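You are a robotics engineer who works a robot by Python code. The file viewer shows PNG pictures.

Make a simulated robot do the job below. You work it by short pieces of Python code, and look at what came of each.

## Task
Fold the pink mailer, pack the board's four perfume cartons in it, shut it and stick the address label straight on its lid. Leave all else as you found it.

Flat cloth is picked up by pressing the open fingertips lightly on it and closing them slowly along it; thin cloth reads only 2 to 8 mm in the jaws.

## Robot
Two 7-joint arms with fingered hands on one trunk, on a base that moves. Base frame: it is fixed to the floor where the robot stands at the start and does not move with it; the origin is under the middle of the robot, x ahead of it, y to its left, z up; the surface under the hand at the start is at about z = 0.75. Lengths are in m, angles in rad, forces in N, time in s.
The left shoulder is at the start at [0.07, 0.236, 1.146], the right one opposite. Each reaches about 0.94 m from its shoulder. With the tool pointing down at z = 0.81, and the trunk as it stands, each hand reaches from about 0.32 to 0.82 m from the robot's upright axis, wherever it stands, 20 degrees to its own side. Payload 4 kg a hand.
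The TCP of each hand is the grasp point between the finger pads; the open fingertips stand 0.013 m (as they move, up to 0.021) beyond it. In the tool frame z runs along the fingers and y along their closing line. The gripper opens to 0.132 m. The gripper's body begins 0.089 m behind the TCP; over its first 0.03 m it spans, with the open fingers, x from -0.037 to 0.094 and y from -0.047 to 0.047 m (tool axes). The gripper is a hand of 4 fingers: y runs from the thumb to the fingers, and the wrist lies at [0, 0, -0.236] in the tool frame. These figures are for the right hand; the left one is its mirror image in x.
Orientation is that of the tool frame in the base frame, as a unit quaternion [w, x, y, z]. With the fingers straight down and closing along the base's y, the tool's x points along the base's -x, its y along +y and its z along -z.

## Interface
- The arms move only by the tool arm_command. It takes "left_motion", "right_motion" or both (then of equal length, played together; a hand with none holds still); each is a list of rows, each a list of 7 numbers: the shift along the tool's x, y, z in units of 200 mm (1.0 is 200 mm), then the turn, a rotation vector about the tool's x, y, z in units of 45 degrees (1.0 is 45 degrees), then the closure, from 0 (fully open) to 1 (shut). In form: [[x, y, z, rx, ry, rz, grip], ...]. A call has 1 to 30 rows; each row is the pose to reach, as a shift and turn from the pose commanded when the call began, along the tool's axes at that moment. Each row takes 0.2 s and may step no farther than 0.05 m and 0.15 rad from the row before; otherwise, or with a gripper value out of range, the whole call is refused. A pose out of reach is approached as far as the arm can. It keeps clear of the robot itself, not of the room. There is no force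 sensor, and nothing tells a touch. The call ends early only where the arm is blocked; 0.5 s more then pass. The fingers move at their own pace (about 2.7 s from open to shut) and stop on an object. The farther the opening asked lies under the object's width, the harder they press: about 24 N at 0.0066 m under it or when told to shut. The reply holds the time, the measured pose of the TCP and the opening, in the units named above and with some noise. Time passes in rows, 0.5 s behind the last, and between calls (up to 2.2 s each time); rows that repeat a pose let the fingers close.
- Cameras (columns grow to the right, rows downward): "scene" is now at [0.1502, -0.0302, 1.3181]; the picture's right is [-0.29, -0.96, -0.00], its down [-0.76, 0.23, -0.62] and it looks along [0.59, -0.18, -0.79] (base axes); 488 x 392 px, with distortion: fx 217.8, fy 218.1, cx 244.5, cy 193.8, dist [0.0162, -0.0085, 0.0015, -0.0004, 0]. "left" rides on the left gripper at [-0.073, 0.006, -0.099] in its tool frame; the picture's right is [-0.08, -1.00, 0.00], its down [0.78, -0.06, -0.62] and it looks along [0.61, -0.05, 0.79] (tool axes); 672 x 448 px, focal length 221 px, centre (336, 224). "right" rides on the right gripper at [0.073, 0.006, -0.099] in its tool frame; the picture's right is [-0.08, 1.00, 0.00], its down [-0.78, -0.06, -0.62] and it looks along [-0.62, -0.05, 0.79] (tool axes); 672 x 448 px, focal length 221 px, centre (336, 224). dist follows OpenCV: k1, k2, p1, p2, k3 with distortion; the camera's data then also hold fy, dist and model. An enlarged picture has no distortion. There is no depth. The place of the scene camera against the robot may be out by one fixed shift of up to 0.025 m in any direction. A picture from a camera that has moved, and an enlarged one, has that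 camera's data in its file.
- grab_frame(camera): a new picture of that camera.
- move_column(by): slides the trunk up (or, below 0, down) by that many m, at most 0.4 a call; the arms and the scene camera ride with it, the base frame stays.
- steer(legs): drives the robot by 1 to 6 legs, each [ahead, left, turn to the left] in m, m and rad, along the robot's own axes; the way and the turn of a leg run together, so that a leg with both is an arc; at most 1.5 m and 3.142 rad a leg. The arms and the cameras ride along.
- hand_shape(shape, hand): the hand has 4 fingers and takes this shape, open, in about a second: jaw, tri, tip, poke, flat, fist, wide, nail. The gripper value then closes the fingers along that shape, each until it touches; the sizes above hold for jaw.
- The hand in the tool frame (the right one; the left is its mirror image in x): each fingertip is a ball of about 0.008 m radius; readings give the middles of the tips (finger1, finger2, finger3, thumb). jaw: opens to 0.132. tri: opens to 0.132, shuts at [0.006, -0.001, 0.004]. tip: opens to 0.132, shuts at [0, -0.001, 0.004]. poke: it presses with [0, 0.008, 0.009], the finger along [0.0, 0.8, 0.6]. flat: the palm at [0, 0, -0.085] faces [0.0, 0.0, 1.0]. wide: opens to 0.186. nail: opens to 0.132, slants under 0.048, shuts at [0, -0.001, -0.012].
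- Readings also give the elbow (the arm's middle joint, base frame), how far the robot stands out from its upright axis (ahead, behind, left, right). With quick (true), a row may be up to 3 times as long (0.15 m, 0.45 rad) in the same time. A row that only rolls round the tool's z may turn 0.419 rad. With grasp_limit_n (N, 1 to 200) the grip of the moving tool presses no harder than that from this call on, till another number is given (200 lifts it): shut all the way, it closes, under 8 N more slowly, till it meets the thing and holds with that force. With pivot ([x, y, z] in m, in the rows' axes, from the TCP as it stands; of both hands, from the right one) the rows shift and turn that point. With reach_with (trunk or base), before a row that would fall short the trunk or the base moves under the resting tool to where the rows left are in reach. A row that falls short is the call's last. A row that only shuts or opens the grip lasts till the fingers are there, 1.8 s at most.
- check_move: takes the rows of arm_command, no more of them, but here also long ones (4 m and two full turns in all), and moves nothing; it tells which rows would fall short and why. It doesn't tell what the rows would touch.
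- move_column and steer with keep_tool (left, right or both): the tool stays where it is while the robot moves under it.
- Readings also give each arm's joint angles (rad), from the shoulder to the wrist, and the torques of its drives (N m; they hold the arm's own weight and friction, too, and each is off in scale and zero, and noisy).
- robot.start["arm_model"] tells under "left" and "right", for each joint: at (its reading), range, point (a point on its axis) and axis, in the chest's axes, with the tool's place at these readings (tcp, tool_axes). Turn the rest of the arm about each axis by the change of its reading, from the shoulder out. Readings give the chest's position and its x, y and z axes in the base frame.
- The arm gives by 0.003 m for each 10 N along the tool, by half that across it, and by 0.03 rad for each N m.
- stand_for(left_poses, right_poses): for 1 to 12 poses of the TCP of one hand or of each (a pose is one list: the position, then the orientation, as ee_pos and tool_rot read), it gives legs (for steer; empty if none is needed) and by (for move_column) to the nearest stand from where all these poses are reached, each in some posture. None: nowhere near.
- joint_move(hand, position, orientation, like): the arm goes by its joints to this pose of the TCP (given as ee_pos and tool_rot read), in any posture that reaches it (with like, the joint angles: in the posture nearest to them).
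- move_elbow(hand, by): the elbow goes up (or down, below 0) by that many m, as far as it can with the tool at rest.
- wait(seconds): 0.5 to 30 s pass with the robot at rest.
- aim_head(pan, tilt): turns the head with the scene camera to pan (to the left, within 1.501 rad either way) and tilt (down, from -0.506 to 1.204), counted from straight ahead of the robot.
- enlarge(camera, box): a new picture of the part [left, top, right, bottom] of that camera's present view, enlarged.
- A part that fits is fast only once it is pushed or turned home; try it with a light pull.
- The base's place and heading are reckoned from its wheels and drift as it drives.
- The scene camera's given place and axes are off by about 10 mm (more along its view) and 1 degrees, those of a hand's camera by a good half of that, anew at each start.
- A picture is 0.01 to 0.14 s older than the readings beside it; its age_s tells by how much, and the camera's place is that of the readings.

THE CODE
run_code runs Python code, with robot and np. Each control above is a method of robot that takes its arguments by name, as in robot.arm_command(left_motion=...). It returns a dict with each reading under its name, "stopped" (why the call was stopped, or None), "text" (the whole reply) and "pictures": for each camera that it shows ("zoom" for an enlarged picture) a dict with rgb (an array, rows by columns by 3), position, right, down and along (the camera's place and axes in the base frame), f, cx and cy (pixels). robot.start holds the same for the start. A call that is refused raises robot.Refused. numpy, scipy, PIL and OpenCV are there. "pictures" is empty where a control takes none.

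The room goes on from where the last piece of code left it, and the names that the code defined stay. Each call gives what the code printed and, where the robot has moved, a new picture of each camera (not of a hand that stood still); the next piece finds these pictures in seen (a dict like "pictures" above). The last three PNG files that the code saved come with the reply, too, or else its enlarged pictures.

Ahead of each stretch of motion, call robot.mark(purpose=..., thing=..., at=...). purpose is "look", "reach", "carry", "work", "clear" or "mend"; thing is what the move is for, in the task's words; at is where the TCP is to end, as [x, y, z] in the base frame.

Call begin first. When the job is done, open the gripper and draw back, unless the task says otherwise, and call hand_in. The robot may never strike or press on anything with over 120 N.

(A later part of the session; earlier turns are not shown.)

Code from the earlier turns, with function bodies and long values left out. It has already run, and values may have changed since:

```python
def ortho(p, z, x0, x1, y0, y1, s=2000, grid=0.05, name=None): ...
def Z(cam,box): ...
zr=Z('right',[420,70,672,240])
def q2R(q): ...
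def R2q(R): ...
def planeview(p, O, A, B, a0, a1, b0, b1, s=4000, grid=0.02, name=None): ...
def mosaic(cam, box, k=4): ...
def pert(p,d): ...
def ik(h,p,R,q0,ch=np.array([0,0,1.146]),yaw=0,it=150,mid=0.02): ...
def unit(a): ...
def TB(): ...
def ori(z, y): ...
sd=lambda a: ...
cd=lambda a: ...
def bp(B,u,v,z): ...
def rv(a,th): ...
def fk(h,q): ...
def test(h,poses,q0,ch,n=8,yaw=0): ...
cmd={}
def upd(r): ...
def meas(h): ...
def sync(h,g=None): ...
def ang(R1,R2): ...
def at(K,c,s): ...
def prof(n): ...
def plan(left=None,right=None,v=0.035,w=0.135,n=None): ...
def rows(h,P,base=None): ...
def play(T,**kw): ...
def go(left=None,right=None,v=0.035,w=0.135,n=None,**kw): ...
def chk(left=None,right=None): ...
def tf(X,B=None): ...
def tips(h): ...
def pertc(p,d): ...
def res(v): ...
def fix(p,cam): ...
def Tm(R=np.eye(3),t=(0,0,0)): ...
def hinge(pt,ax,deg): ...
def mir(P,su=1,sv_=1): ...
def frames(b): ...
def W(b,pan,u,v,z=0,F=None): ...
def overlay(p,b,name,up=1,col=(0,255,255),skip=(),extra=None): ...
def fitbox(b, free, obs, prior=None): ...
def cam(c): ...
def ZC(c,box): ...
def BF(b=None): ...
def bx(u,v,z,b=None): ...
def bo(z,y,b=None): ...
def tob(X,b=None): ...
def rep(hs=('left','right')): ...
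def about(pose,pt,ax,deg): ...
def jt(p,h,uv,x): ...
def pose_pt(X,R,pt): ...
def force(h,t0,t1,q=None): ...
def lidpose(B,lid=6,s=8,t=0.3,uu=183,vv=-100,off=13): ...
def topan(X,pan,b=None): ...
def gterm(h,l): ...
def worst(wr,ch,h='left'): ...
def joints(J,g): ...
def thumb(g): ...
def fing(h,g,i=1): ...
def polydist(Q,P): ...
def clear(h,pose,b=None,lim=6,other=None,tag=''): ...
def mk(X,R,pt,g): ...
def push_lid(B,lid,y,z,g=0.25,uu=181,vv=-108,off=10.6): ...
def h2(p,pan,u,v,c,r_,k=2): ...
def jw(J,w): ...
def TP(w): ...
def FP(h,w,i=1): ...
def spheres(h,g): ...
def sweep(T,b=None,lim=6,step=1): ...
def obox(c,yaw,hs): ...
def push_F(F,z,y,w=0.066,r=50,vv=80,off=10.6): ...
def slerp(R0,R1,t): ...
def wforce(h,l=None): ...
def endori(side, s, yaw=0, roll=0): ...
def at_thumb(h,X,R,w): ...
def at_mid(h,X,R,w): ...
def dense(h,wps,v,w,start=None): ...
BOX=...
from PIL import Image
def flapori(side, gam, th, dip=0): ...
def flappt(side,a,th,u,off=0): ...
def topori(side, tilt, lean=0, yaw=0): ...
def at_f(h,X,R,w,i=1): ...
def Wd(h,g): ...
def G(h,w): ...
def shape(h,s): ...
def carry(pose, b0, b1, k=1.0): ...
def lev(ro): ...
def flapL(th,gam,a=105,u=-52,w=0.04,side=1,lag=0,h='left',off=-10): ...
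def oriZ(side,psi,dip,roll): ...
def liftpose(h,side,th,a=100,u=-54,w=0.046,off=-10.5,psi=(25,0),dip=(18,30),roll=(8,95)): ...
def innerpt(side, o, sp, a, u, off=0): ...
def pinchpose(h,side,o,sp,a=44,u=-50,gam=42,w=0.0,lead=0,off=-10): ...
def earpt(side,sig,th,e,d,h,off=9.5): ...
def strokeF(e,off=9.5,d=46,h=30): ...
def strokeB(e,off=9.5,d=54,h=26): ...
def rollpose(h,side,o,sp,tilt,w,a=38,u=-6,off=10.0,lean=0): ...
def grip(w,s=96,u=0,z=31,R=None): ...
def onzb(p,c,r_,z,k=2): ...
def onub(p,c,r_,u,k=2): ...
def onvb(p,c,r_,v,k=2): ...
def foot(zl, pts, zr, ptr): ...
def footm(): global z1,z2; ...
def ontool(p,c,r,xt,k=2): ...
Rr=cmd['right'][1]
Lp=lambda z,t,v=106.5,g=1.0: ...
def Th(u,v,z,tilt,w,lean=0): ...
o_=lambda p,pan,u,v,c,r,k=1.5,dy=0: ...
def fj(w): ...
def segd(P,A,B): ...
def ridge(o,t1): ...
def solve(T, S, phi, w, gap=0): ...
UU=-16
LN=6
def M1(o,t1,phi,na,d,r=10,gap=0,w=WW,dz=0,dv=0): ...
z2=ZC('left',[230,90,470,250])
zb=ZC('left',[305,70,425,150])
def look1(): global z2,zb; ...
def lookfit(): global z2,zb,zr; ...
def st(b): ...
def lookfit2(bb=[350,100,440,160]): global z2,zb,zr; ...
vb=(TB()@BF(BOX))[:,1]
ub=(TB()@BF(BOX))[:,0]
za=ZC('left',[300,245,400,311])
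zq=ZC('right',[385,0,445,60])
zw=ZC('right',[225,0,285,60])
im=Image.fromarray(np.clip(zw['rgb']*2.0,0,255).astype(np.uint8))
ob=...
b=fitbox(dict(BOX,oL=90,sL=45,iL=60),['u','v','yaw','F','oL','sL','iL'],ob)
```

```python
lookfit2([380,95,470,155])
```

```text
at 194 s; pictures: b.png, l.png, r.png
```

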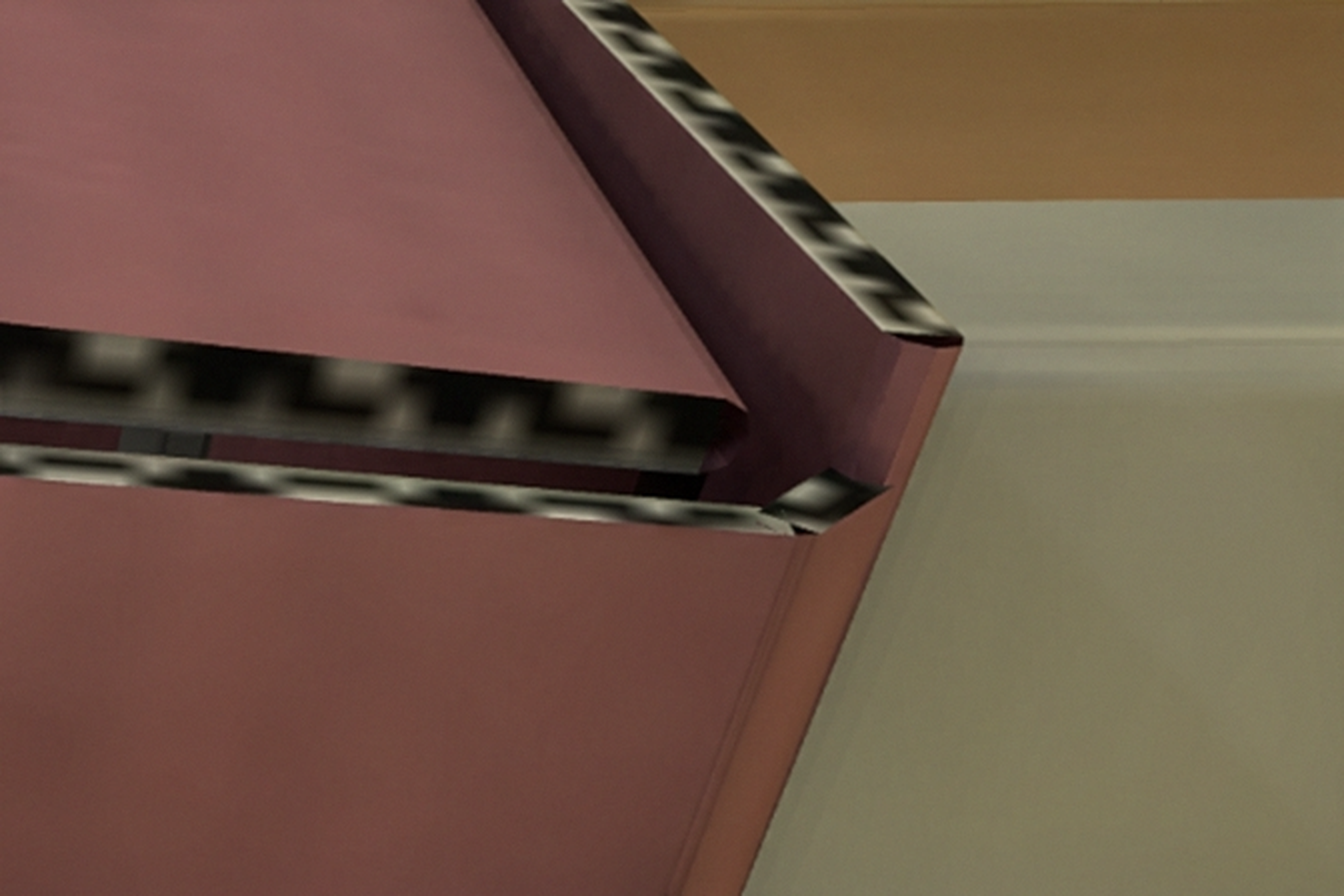

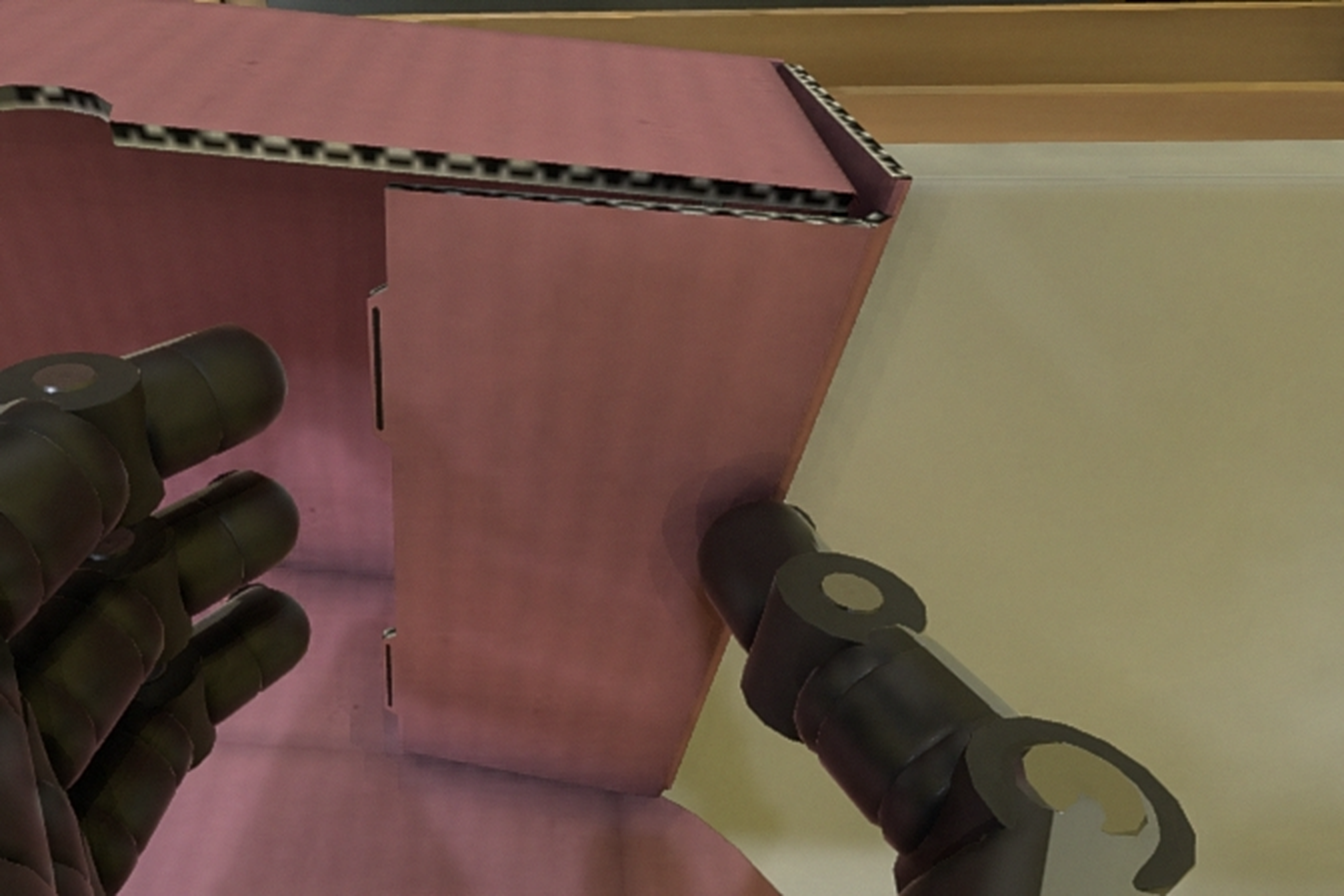

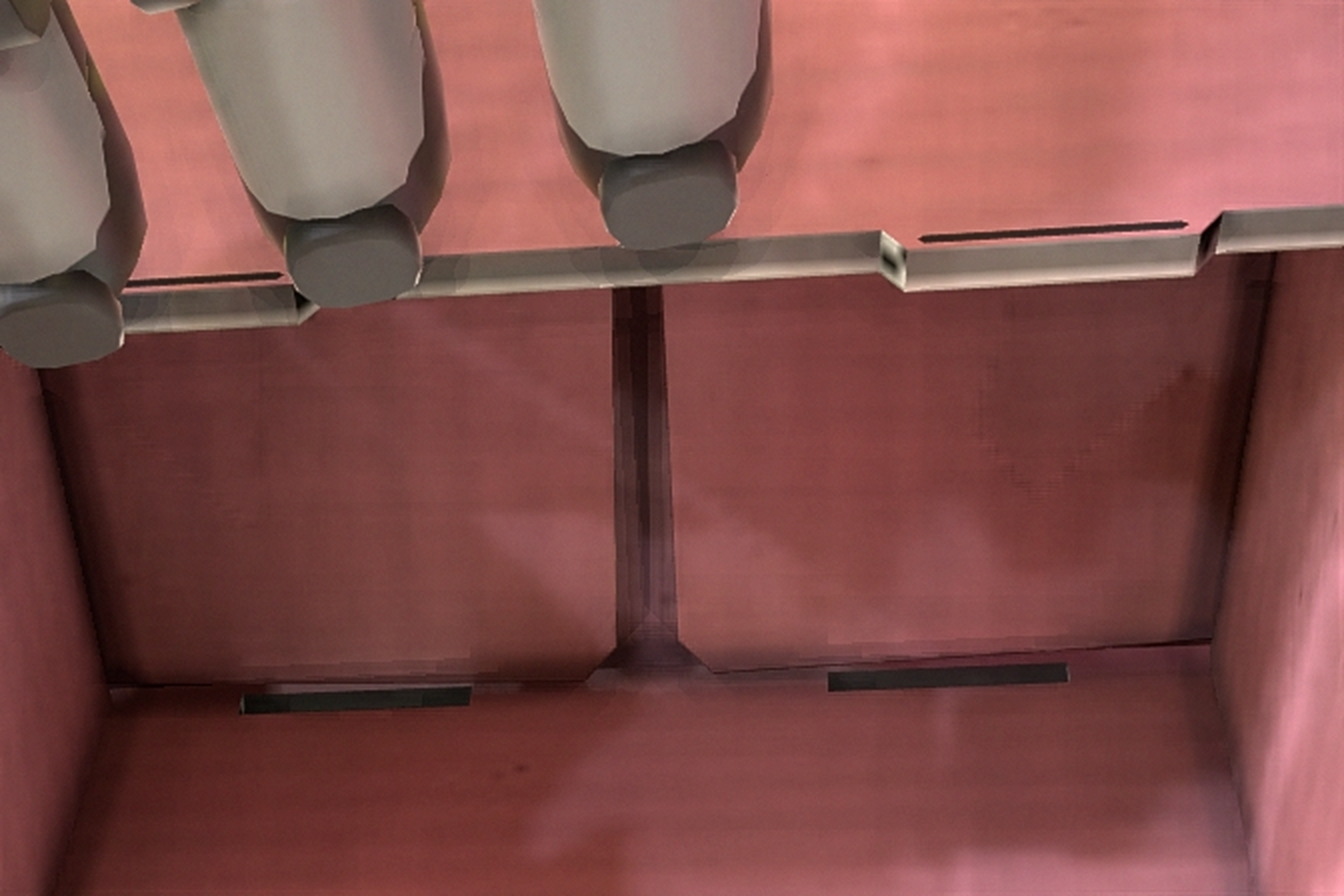

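```python
ob=[o_(zb,*x,2) for x in [('F',-132,105.3,712,437),('sL',-66.5,172.2,861,478),('iL',-66.3,178,790,522)]]+[o_(z2,*x,2) for x in [('iL',66.3,178,664,795),('iL',63.3,239.2,402,754),('iL',-63.3,239.2,386,187),('iL',-48,242.3,369,298),('iL',-25,242.3,377,438),('oL',-70.5,114,794,66)]]+[o_(zr,*x,2) for x in [('iL',48,242.3,1198,255),('iL',25,242.3,906,271),('iL',-25,242.3,296,305),('base',22,99.7,828,692),('base',51,99.7,1070,682),('base',-22,99.7,472,706),('base',-51,99.7,240,715)]]
b=fitbox(dict(BOX,oL=88,sL=45,iL=50),['u','v','yaw','F','oL','sL','iL'],ob); st(b)
r=upd(robot.wait(seconds=0.5)) if False else None
```

```text
{'u': -165.7, 'v': -59.9, 'yaw': -4.9, 'F': 91.0, 'oL': 87.7, 'sL': 45.2, 'iL': 52.5} res [1.7 1.  1.2 2.7 1.5 2.9 2.6 2.8 5.7 1.6 2.  2.2 2.4 2.  3.8 4.3]
thumb [-16.2 104.3  77.6] ridge [106.6  68.4] phi 5.4 edge [45.7 62.6] [array([-39.3,  27.7,  74.5]), array([-15.9,  27.8,  77. ]), array([ 6.5, 27.7, 78.2])]
at 194 s; pictures: none, as the robot has not moved
```

```python
BOX.update(u=b['u'],v=b['v'],yaw=b['yaw'])
go(left=[Th(UU,107,63.5,2,0.063,LN)],n=3)
rep(); lookfit2([380,95,470,155])
```

```text
left t=195.6 tcp(box) [-16.   68.7  76.4] err [0.7 2.9 7.5] rot [ 2.24 -0.61  0.19] w 0.0681 elb [0.29  0.328 1.295] q [ 1.52  0.92 -2.13  1.95 -0.93 -0.33  0.74]
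   tool [[-23.0, 39.2, 4.5], [0.5, 39.1, 4.5], [22.9, 39.2, 5.7], [-0.6, -47.9, 2.9]]
   box [[-38.2, 29.4, 69.2], [-14.9, 29.6, 71.8], [7.5, 29.6, 73.1], [-16.4, 116.6, 73.7]] tq [9.41, -1.16, 5.11, 3.48, 1.9, 1.75, 0.31]
right t=195.6 tcp(box) [  0.4 -95.   31.7] err [-0.5 -1.6  1.6] rot [-0.1   0.13  0.09] w 0.1458 elb [ 0.224 -0.539  1.044] q [ 0.51  0.48 -1.34  1.44 -0.3   0.21  2.03]
   tool [[23.0, 82.8, 0.4], [0.2, 79.1, 2.1], [-22.7, 76.0, 5.2], [0.8, -82.2, -0.6]]
   box [[82.0, -80.7, 54.5], [79.2, -87.9, 32.7], [76.9, -93.8, 10.3], [-81.6, -100.6, 31.0]] tq [12.5, -0.29, 5.03, 6.25, 0.68, 0.94, -0.07]
at 196 s; pictures: scene, left, b.png, l.png, r.png
```

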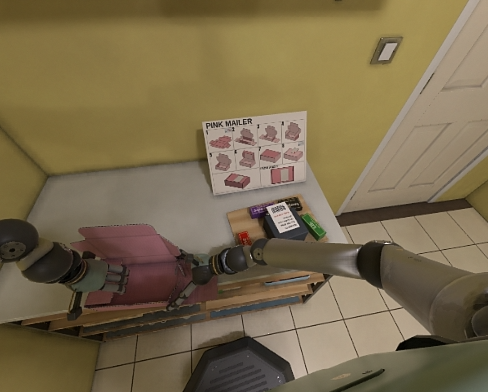

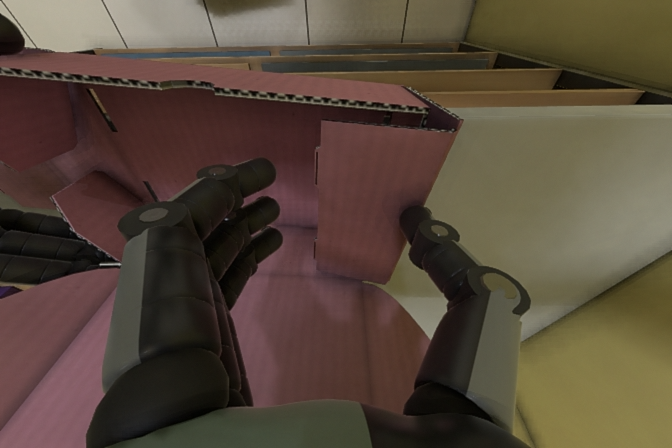

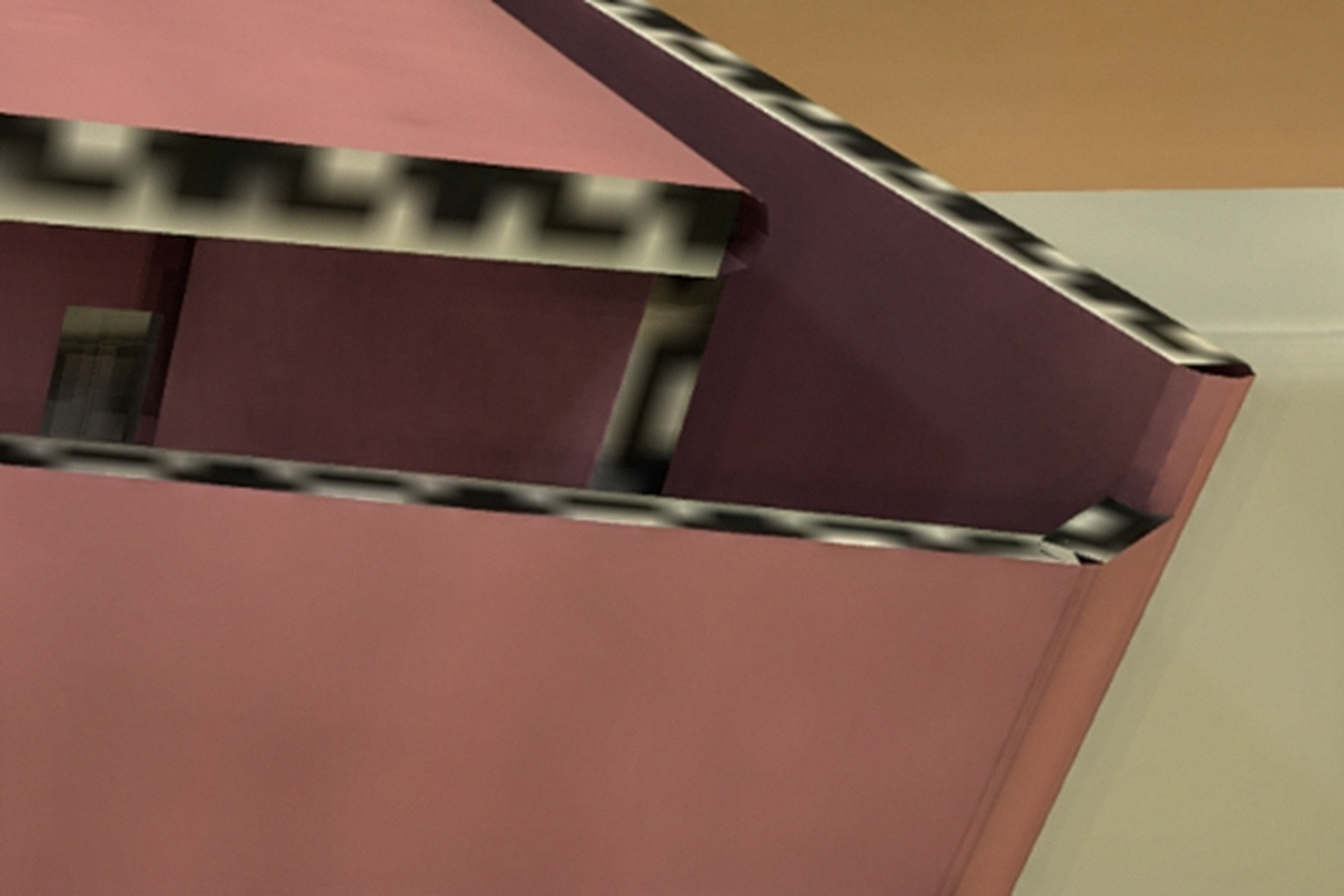

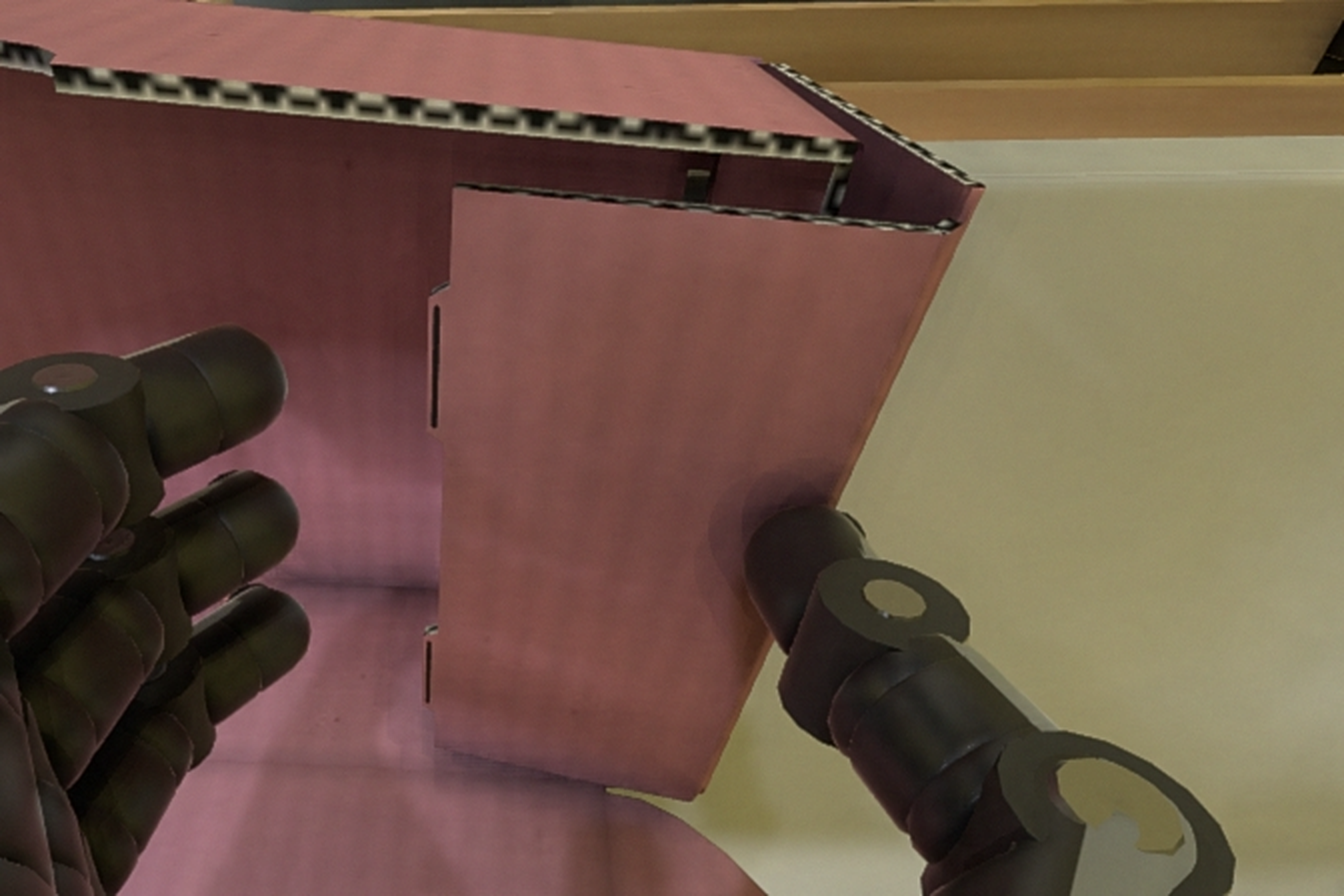

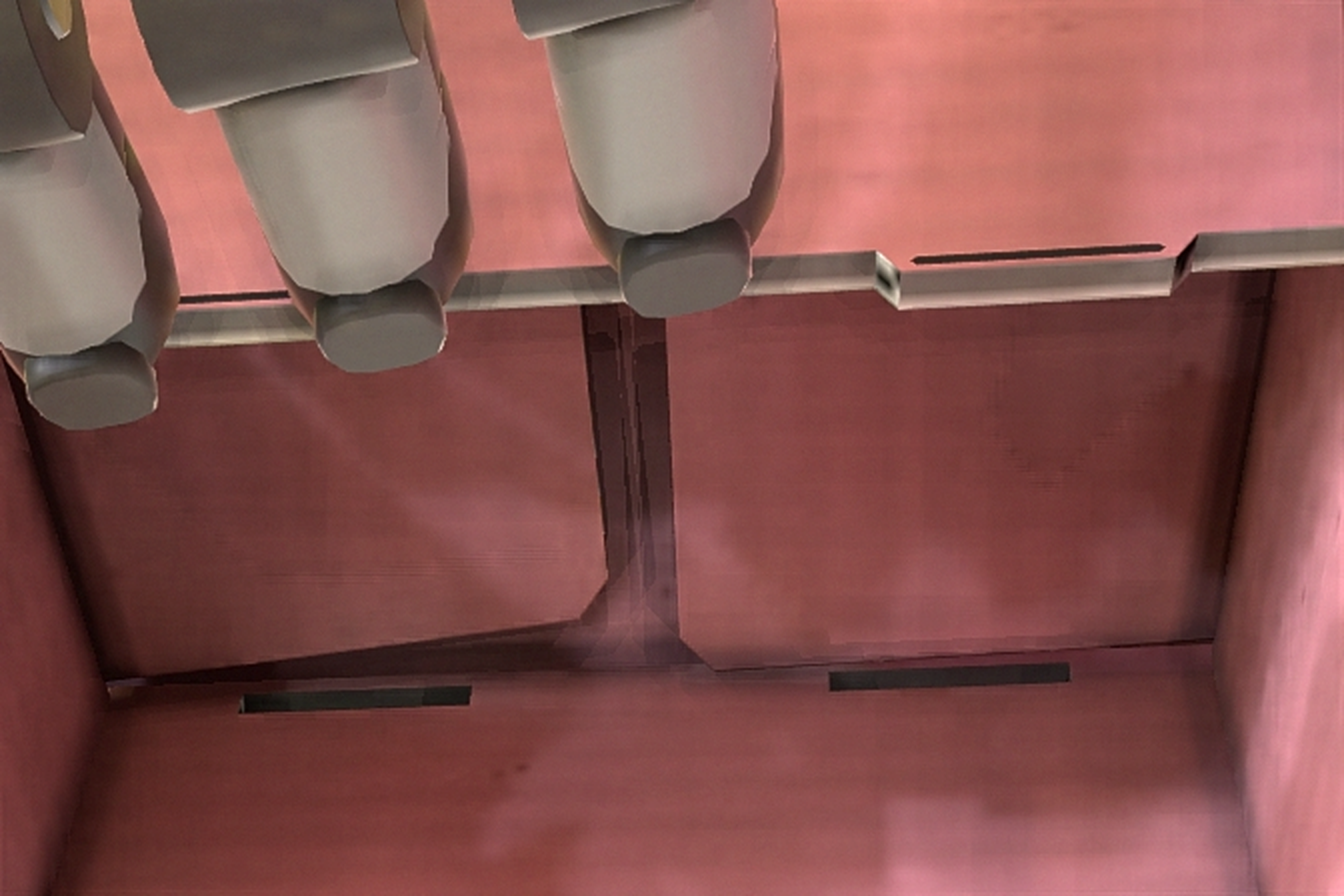

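```python
r=robot.grab_frame(camera='left'); print([k for k in r.keys()]); print(r['text'][:600])
lookfit2([380,95,470,155])
```

```text
['stopped', 'text', 'taken', 'pictures']
taken
at 196 s; pictures: b.png, l.png, r.png
```

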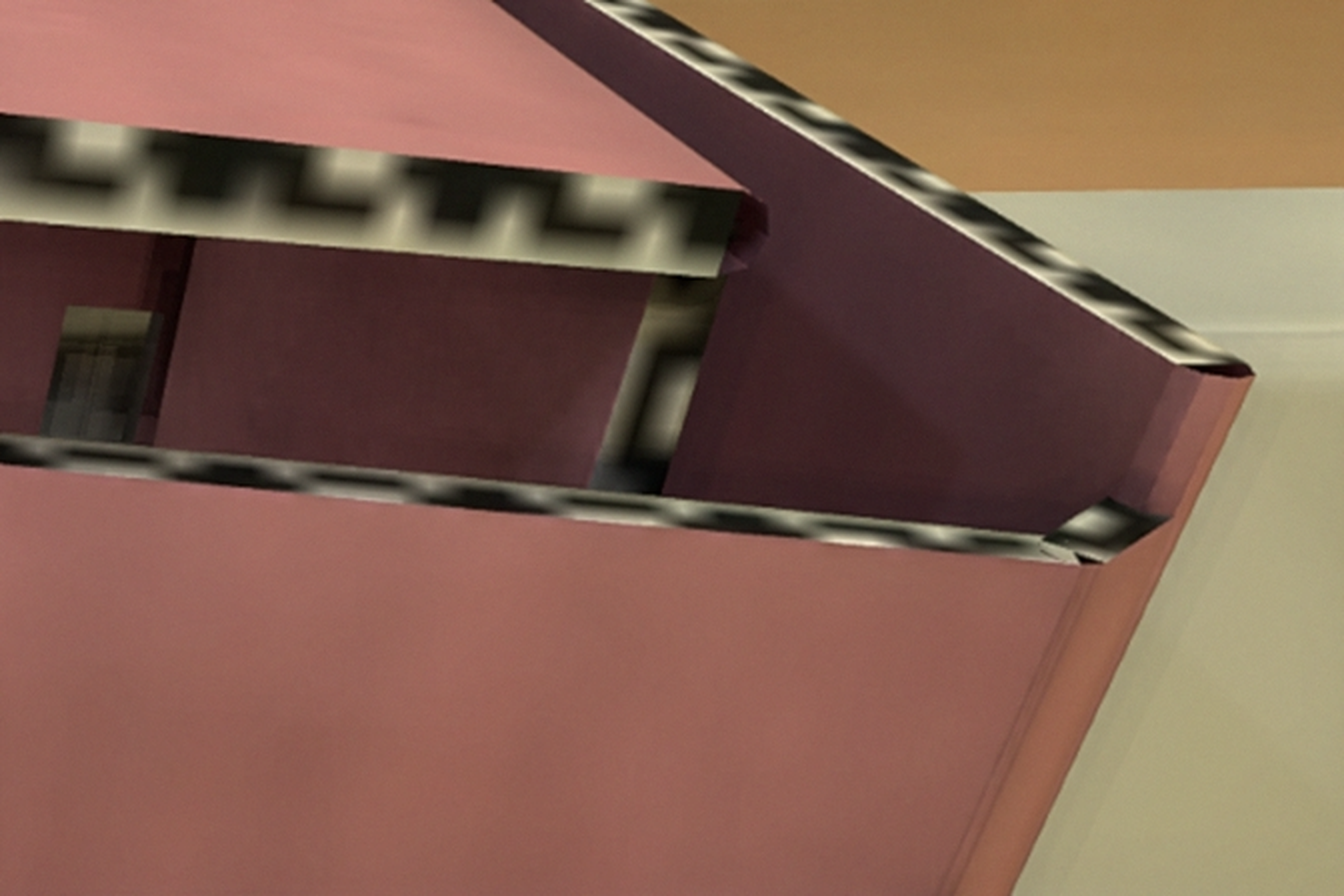

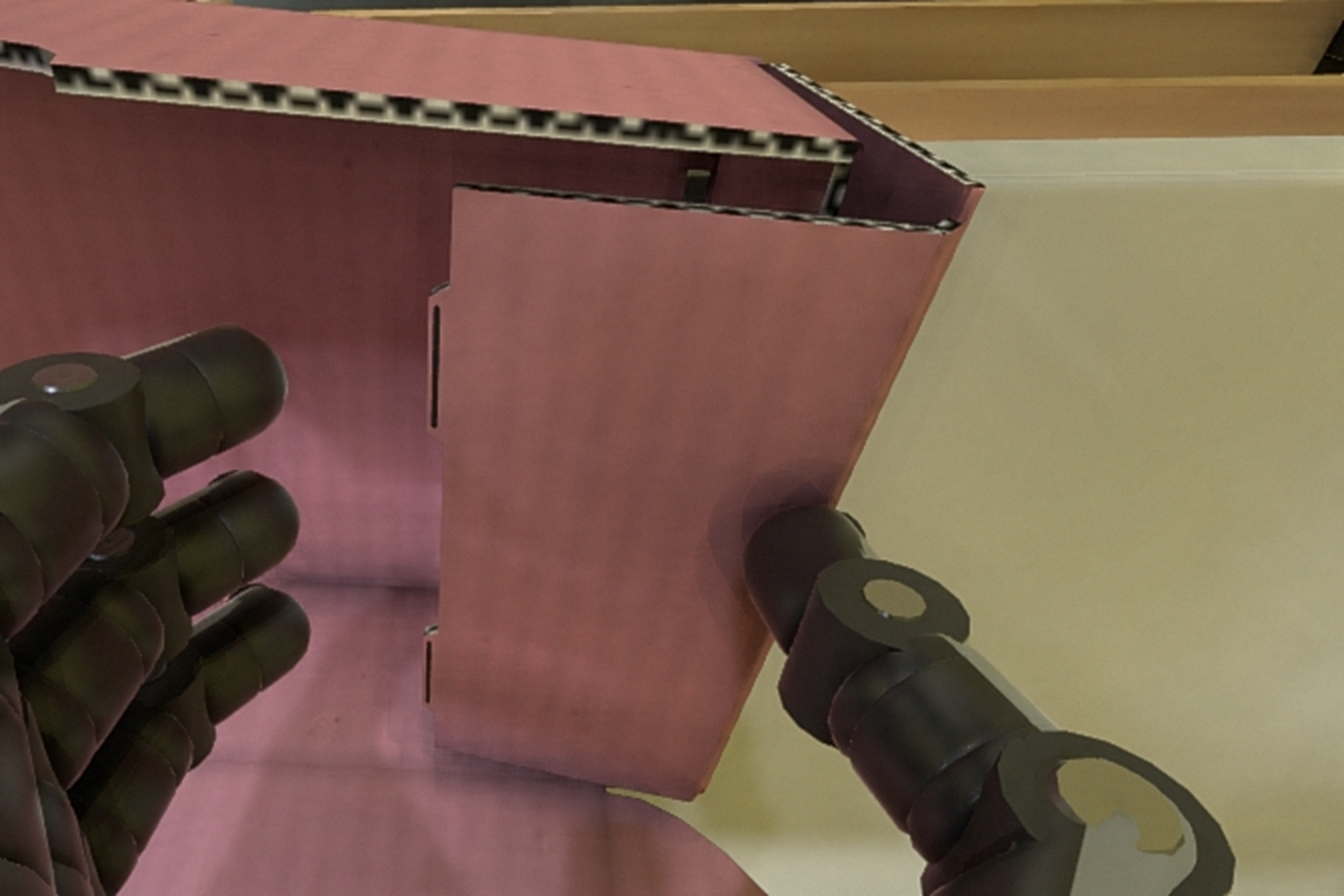

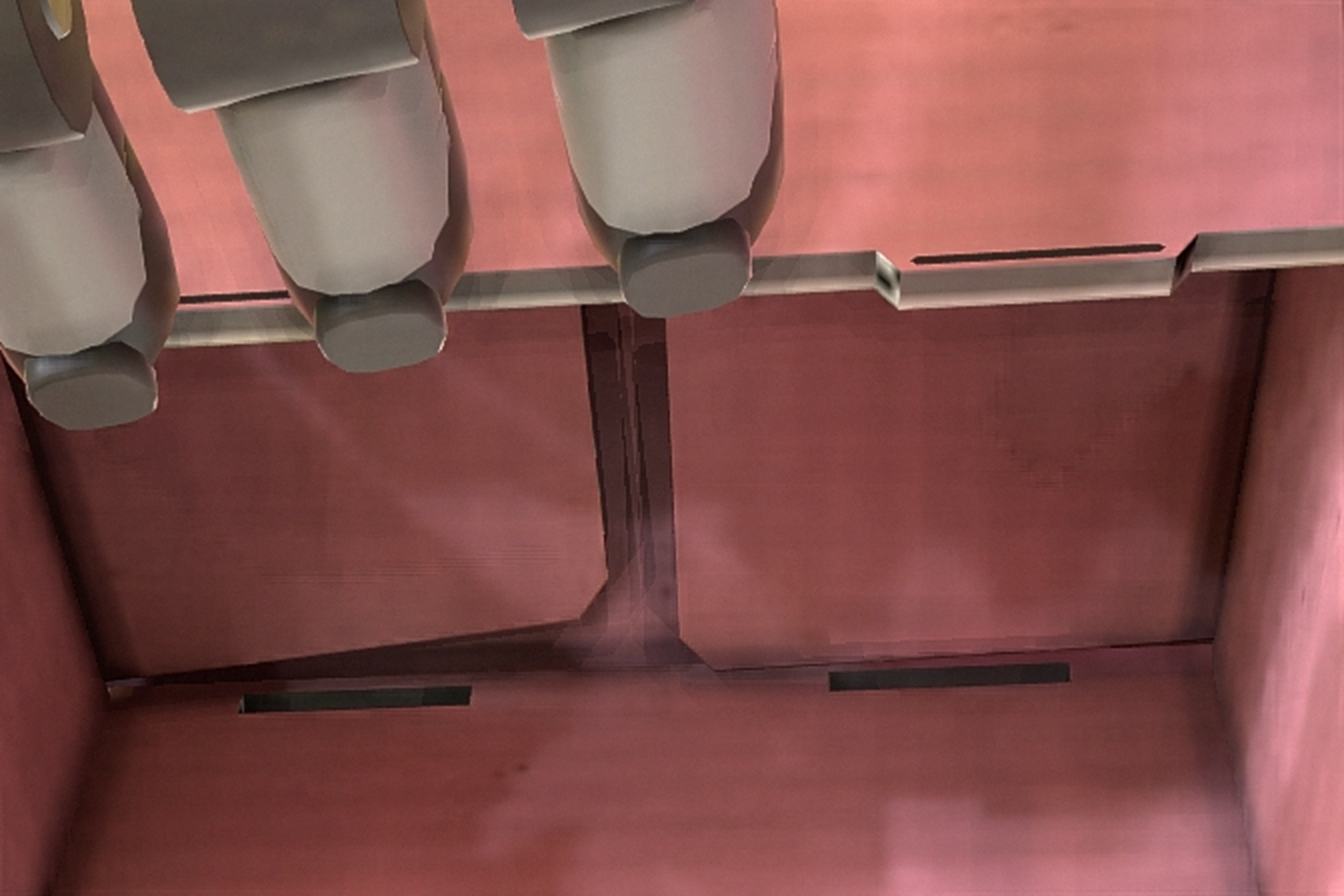

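```python
ob=[o_(zb,*x,2) for x in [('F',-132,105.3,728,235),('sL',-66.5,172.2,1138,508),('iL',-66.3,178,1073,551)]]+[o_(z2,*x,2) for x in [('iL',66.3,178,696,798),('iL',63.3,239.2,436,746),('iL',-63.3,239.2,454,186),('iL',-48,242.3,429,297),('iL',-25,242.3,429,436),('oL',-70.5,114,781,66)]]+[o_(zr,*x,2) for x in [('iL',48,242.3,1173,276),('iL',25,242.3,900,289),('base',22,99.7,829,691),('base',51,99.7,1070,682),('base',-22,99.7,471,705),('base',-51,99.7,240,713)]]
b=fitbox(dict(BOX,oL=78,sL=50,iL=55),['u','v','yaw','F','oL','sL','iL'],ob); st(b)
print(np.round(onub(zb,650,280,-74.5),1) if False else '')
pr=cam('right'); overlay(pr,dict(b,B=90),'r.png',2)
```

```text
{'u': -166.1, 'v': -58.7, 'yaw': -5.5, 'F': 85.3, 'oL': 77.4, 'sL': 57.9, 'iL': 53.6} res [0.9 1.9 1.3 3.6 1.8 0.3 1.8 4.2 6.5 6.4 6.8 6.  6.4 5.7 5.9]
thumb [-17.1 115.2  73.7] ridge [117.9  66.7] phi 8.9 edge [57.4 57.3] [array([-38. ,  27.9,  69.2]), array([-14.7,  28.3,  71.8]), array([ 7.7, 28.5, 73.1])]
at 196 s; pictures: r.png
```

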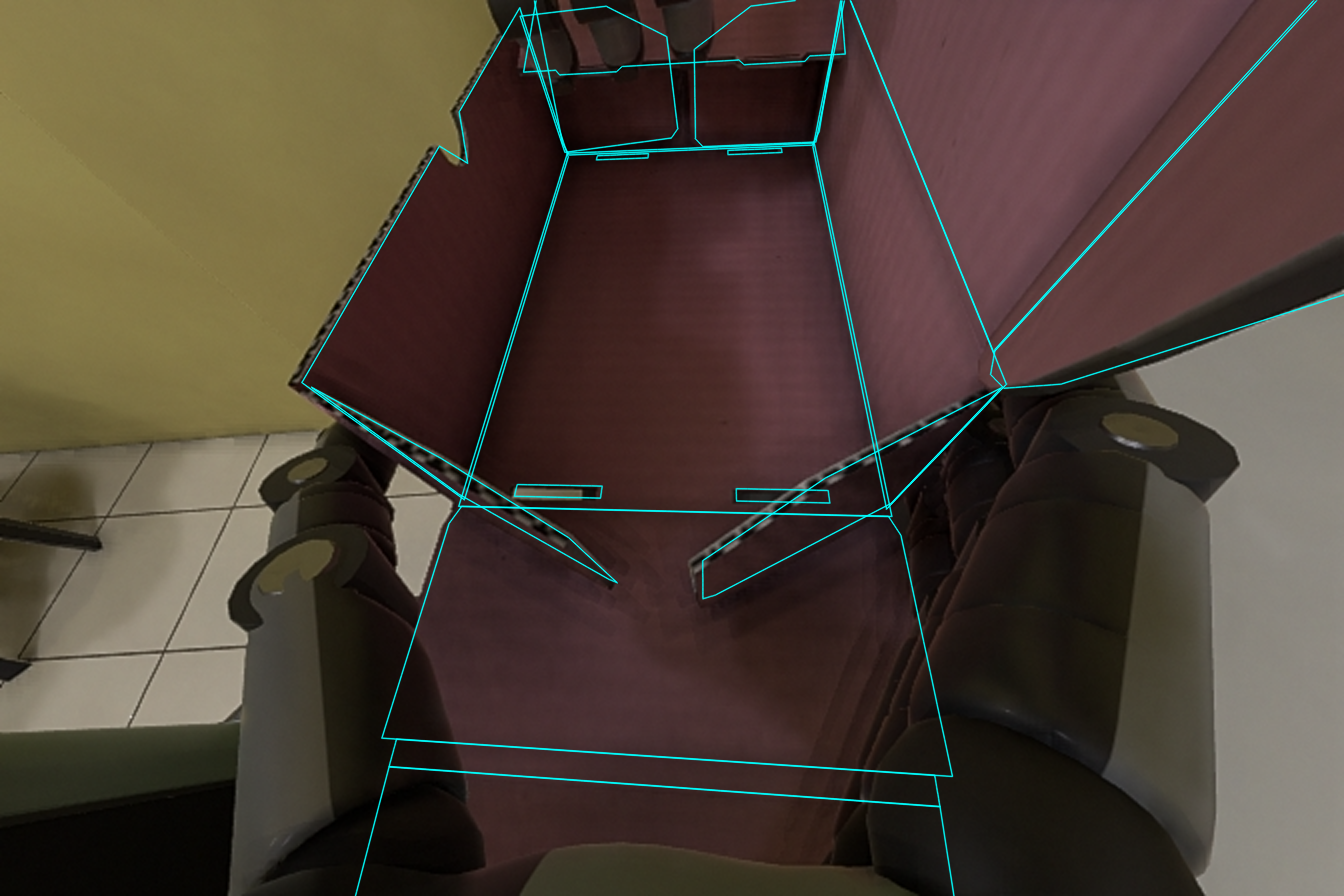

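```python
BOX.update(u=b['u'],v=b['v']-0.4,yaw=-5.3)
go(right=[(cmd['right'][0]+0.002*ub,Rr,cmd['right'][2])],left=[Th(UU,103,66,2,0.063,LN)],n=2)
rep(); lookfit2([380,95,470,155])
```

```text
left t=196.5 tcp(box) [-15.8  67.1  79.2] err [1.1 5.4 7.8] rot [ 2.15 -0.41  0.11] w 0.0634 elb [0.288 0.332 1.296] q [ 1.52  0.92 -2.13  1.96 -0.94 -0.32  0.74]
   tool [[-23.0, 39.2, 4.5], [0.5, 39.1, 4.5], [22.9, 39.2, 5.7], [0.2, -41.6, 2.6]]
   box [[-38.2, 27.9, 72.1], [-14.8, 28.0, 74.7], [7.6, 28.0, 75.9], [-15.4, 108.7, 76.8]] tq [10.41, -1.08, 6.08, 3.88, 2.38, 2.23, 0.3]
right t=196.5 tcp(box) [  3.  -96.7  30.6] err [-1.1 -2.4  0.5] rot [-0.18  0.24  0.35] w 0.1401 elb [ 0.225 -0.539  1.044] q [ 0.52  0.48 -1.34  1.43 -0.31  0.21  2.03]
   tool [[22.8, 79.4, 0.8], [-0.3, 78.0, 2.5], [-22.6, 74.4, 4.9], [-0.1, -82.3, -0.3]]
   box [[81.1, -81.4, 52.9], [80.6, -88.6, 30.8], [77.9, -95.0, 9.2], [-79.0, -103.3, 29.1]] tq [12.97, -0.74, 5.61, 6.04, 1.02, 0.69, -0.02]
at 197 s; pictures: scene, right, left, b.png, l.png, r.png
```

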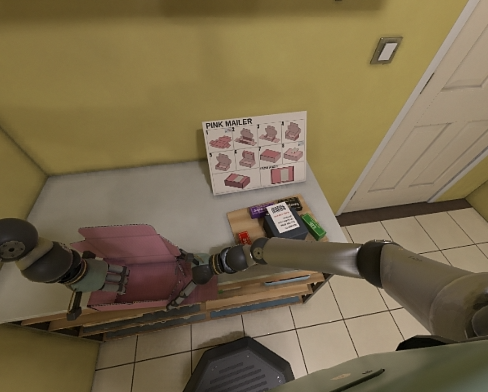

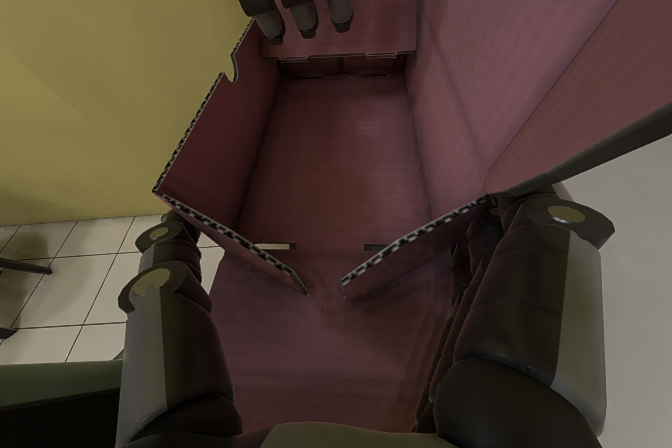

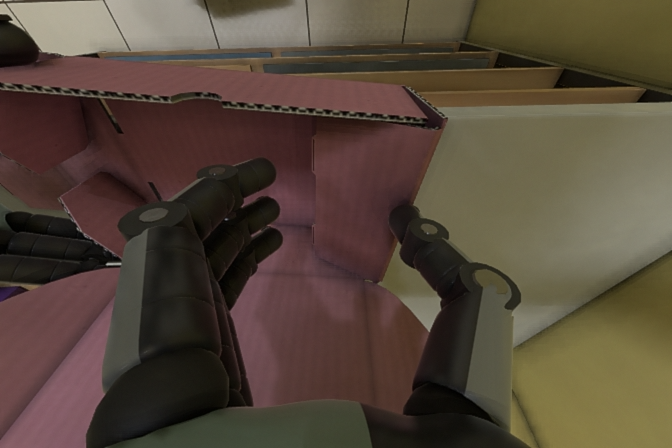

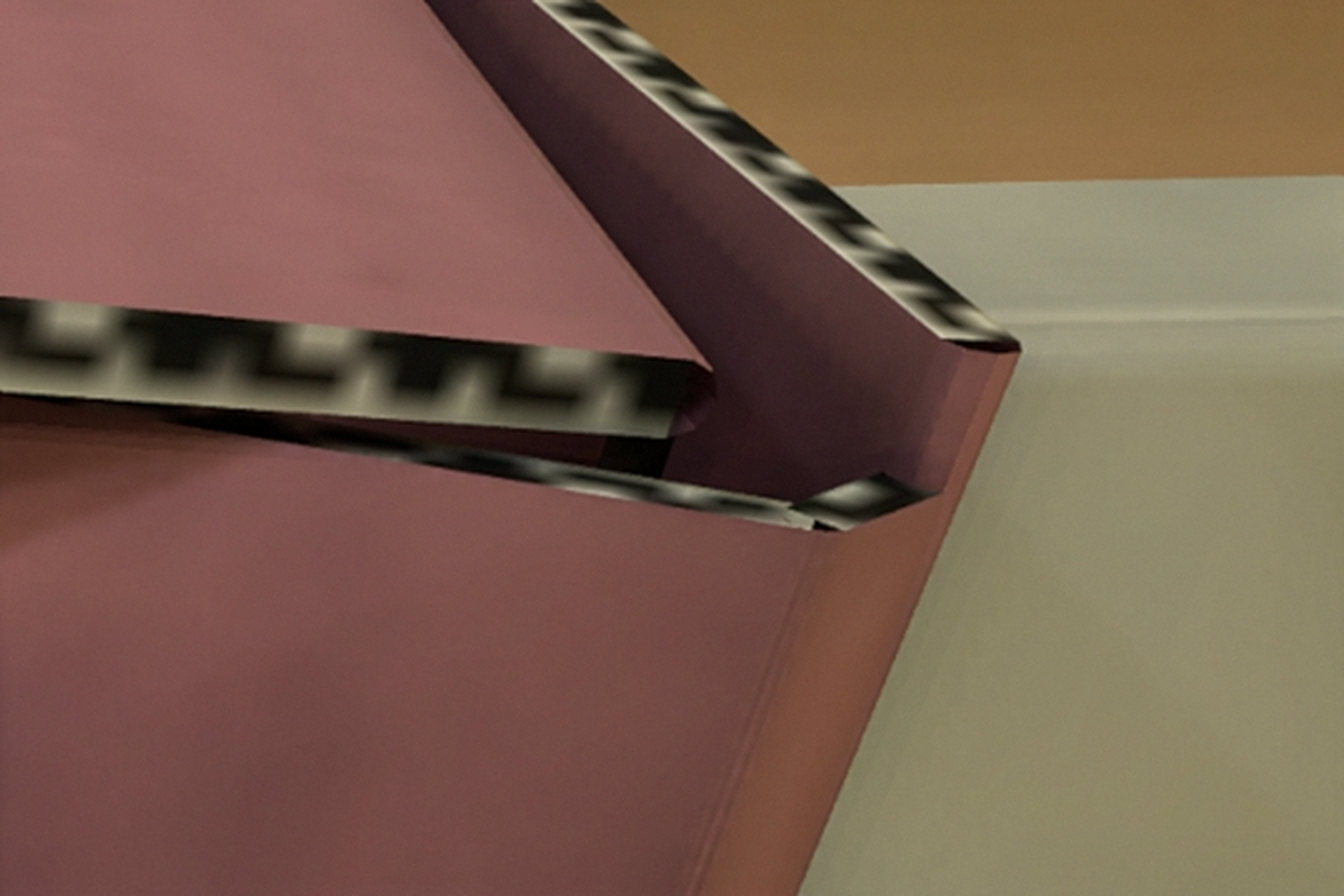

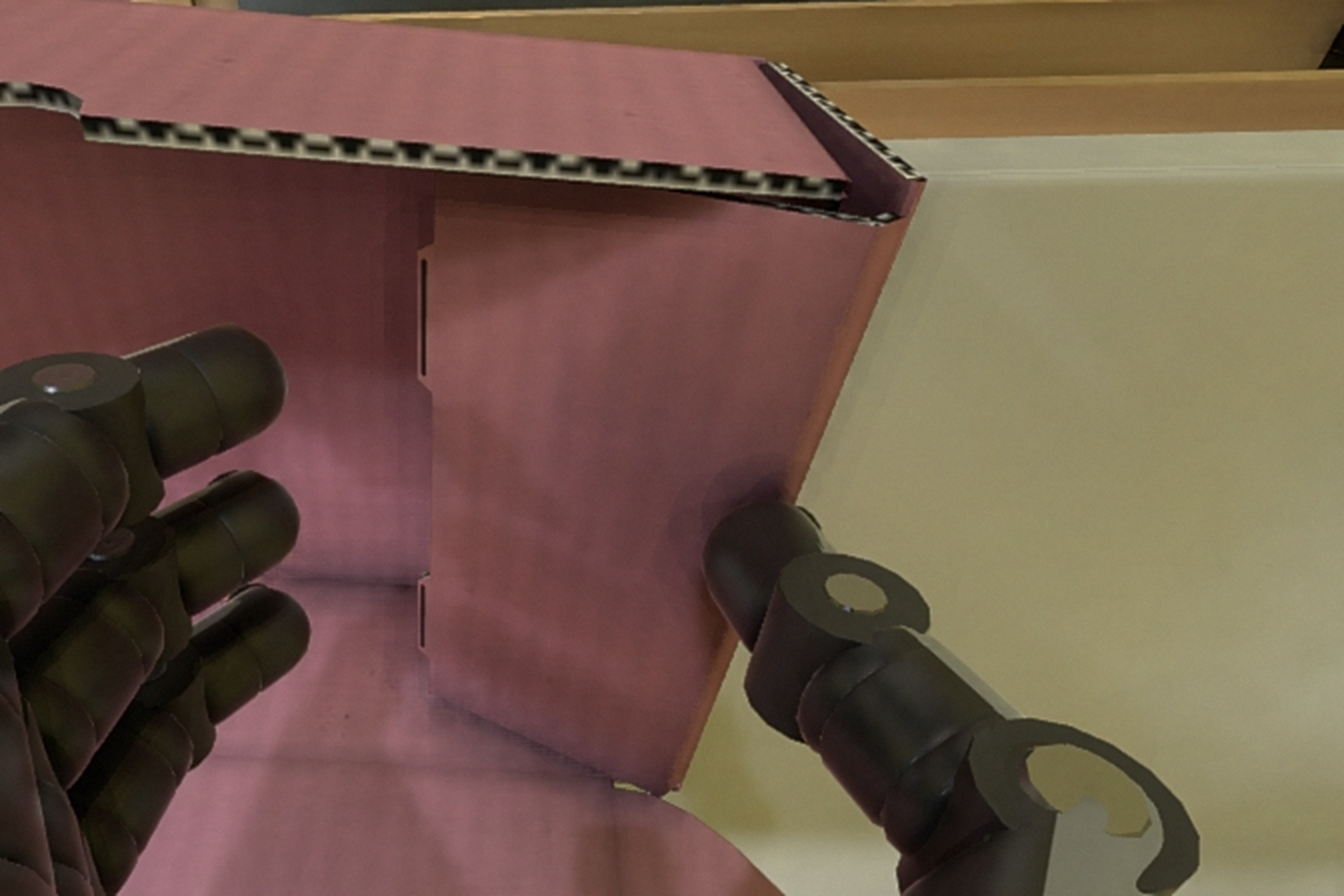

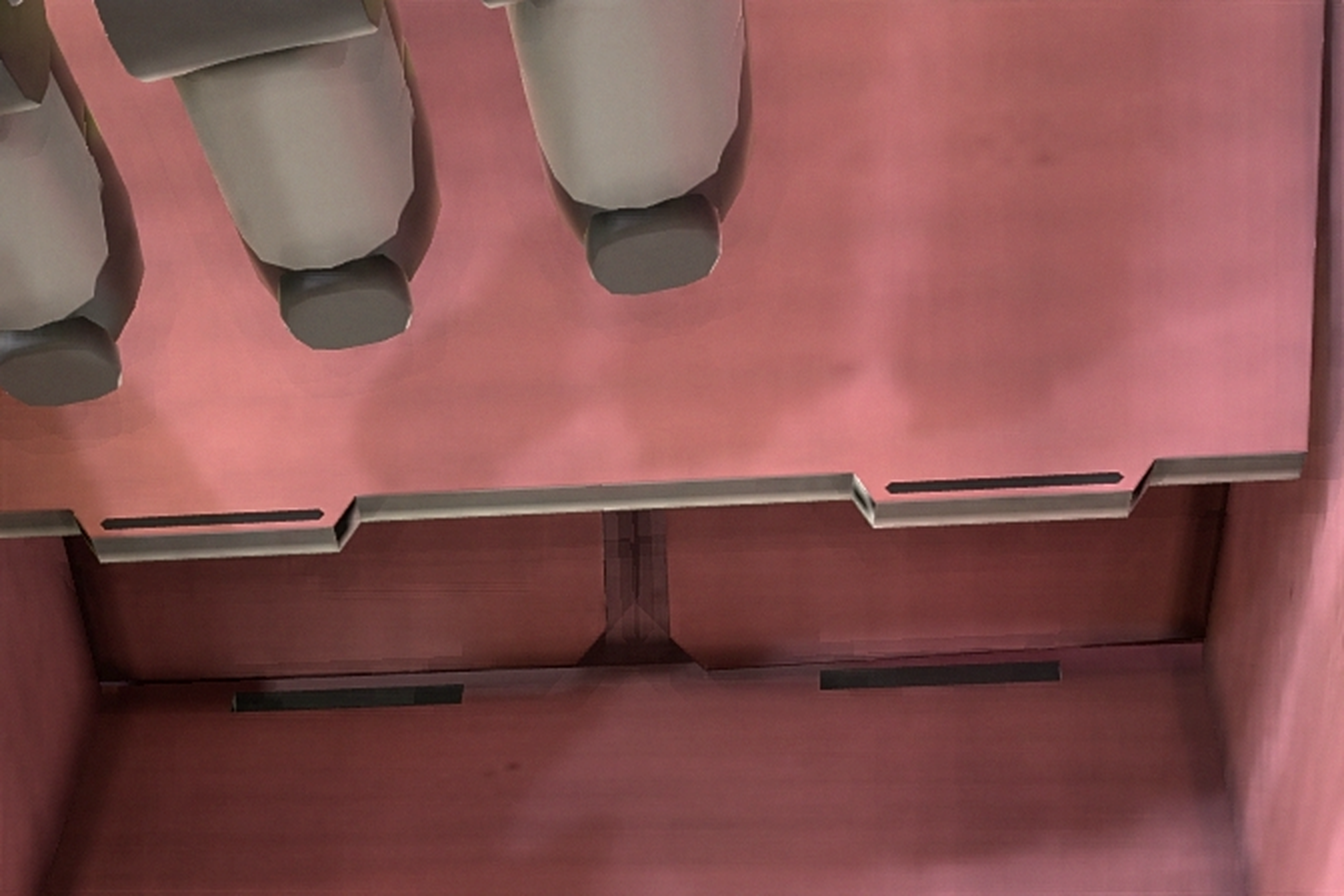

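```python
go(left=[Th(UU,98.5,64,2,0.063,LN),Th(UU,96,56.5,3,0.063,LN)],n=4)
rep(); lookfit2([380,95,470,155])
```

```text
left t=198.1 tcp(box) [-16.   57.9  76.2] err [ 0.7  3.1 13.6] rot [ 3.25 -0.61  0.24] w 0.0627 elb [0.293 0.321 1.294] q [ 1.5   0.9  -2.13  1.95 -0.92 -0.33  0.76]
   tool [[-22.4, 39.6, 5.2], [0.5, 39.1, 4.5], [22.9, 39.2, 5.7], [0.2, -41.6, 2.6]]
   box [[-37.5, 18.2, 68.4], [-14.8, 18.8, 71.6], [7.6, 18.8, 72.8], [-15.6, 99.5, 73.9]] tq [5.23, -2.38, 2.93, 1.93, 3.07, 2.17, 0.23]
right t=198.1 tcp(box) [  3.  -96.6  30.7] err [-1.1 -2.3  0.6] rot [-0.05  0.29  0.58] w 0.1417 elb [ 0.226 -0.537  1.052] q [ 0.52  0.48 -1.34  1.41 -0.31  0.22  2.03]
   tool [[23.3, 80.3, 1.1], [-0.3, 78.0, 2.5], [-23.1, 74.8, 4.2], [-0.3, -83.7, -1.5]]
   box [[81.9, -80.4, 53.3], [80.6, -88.1, 30.8], [78.3, -95.3, 9.0], [-80.3, -104.8, 29.5]] tq [12.97, 0.37, 5.13, 6.9, 0.73, 0.81, -0.04]
at 198 s; pictures: scene, left, b.png, l.png, r.png
```

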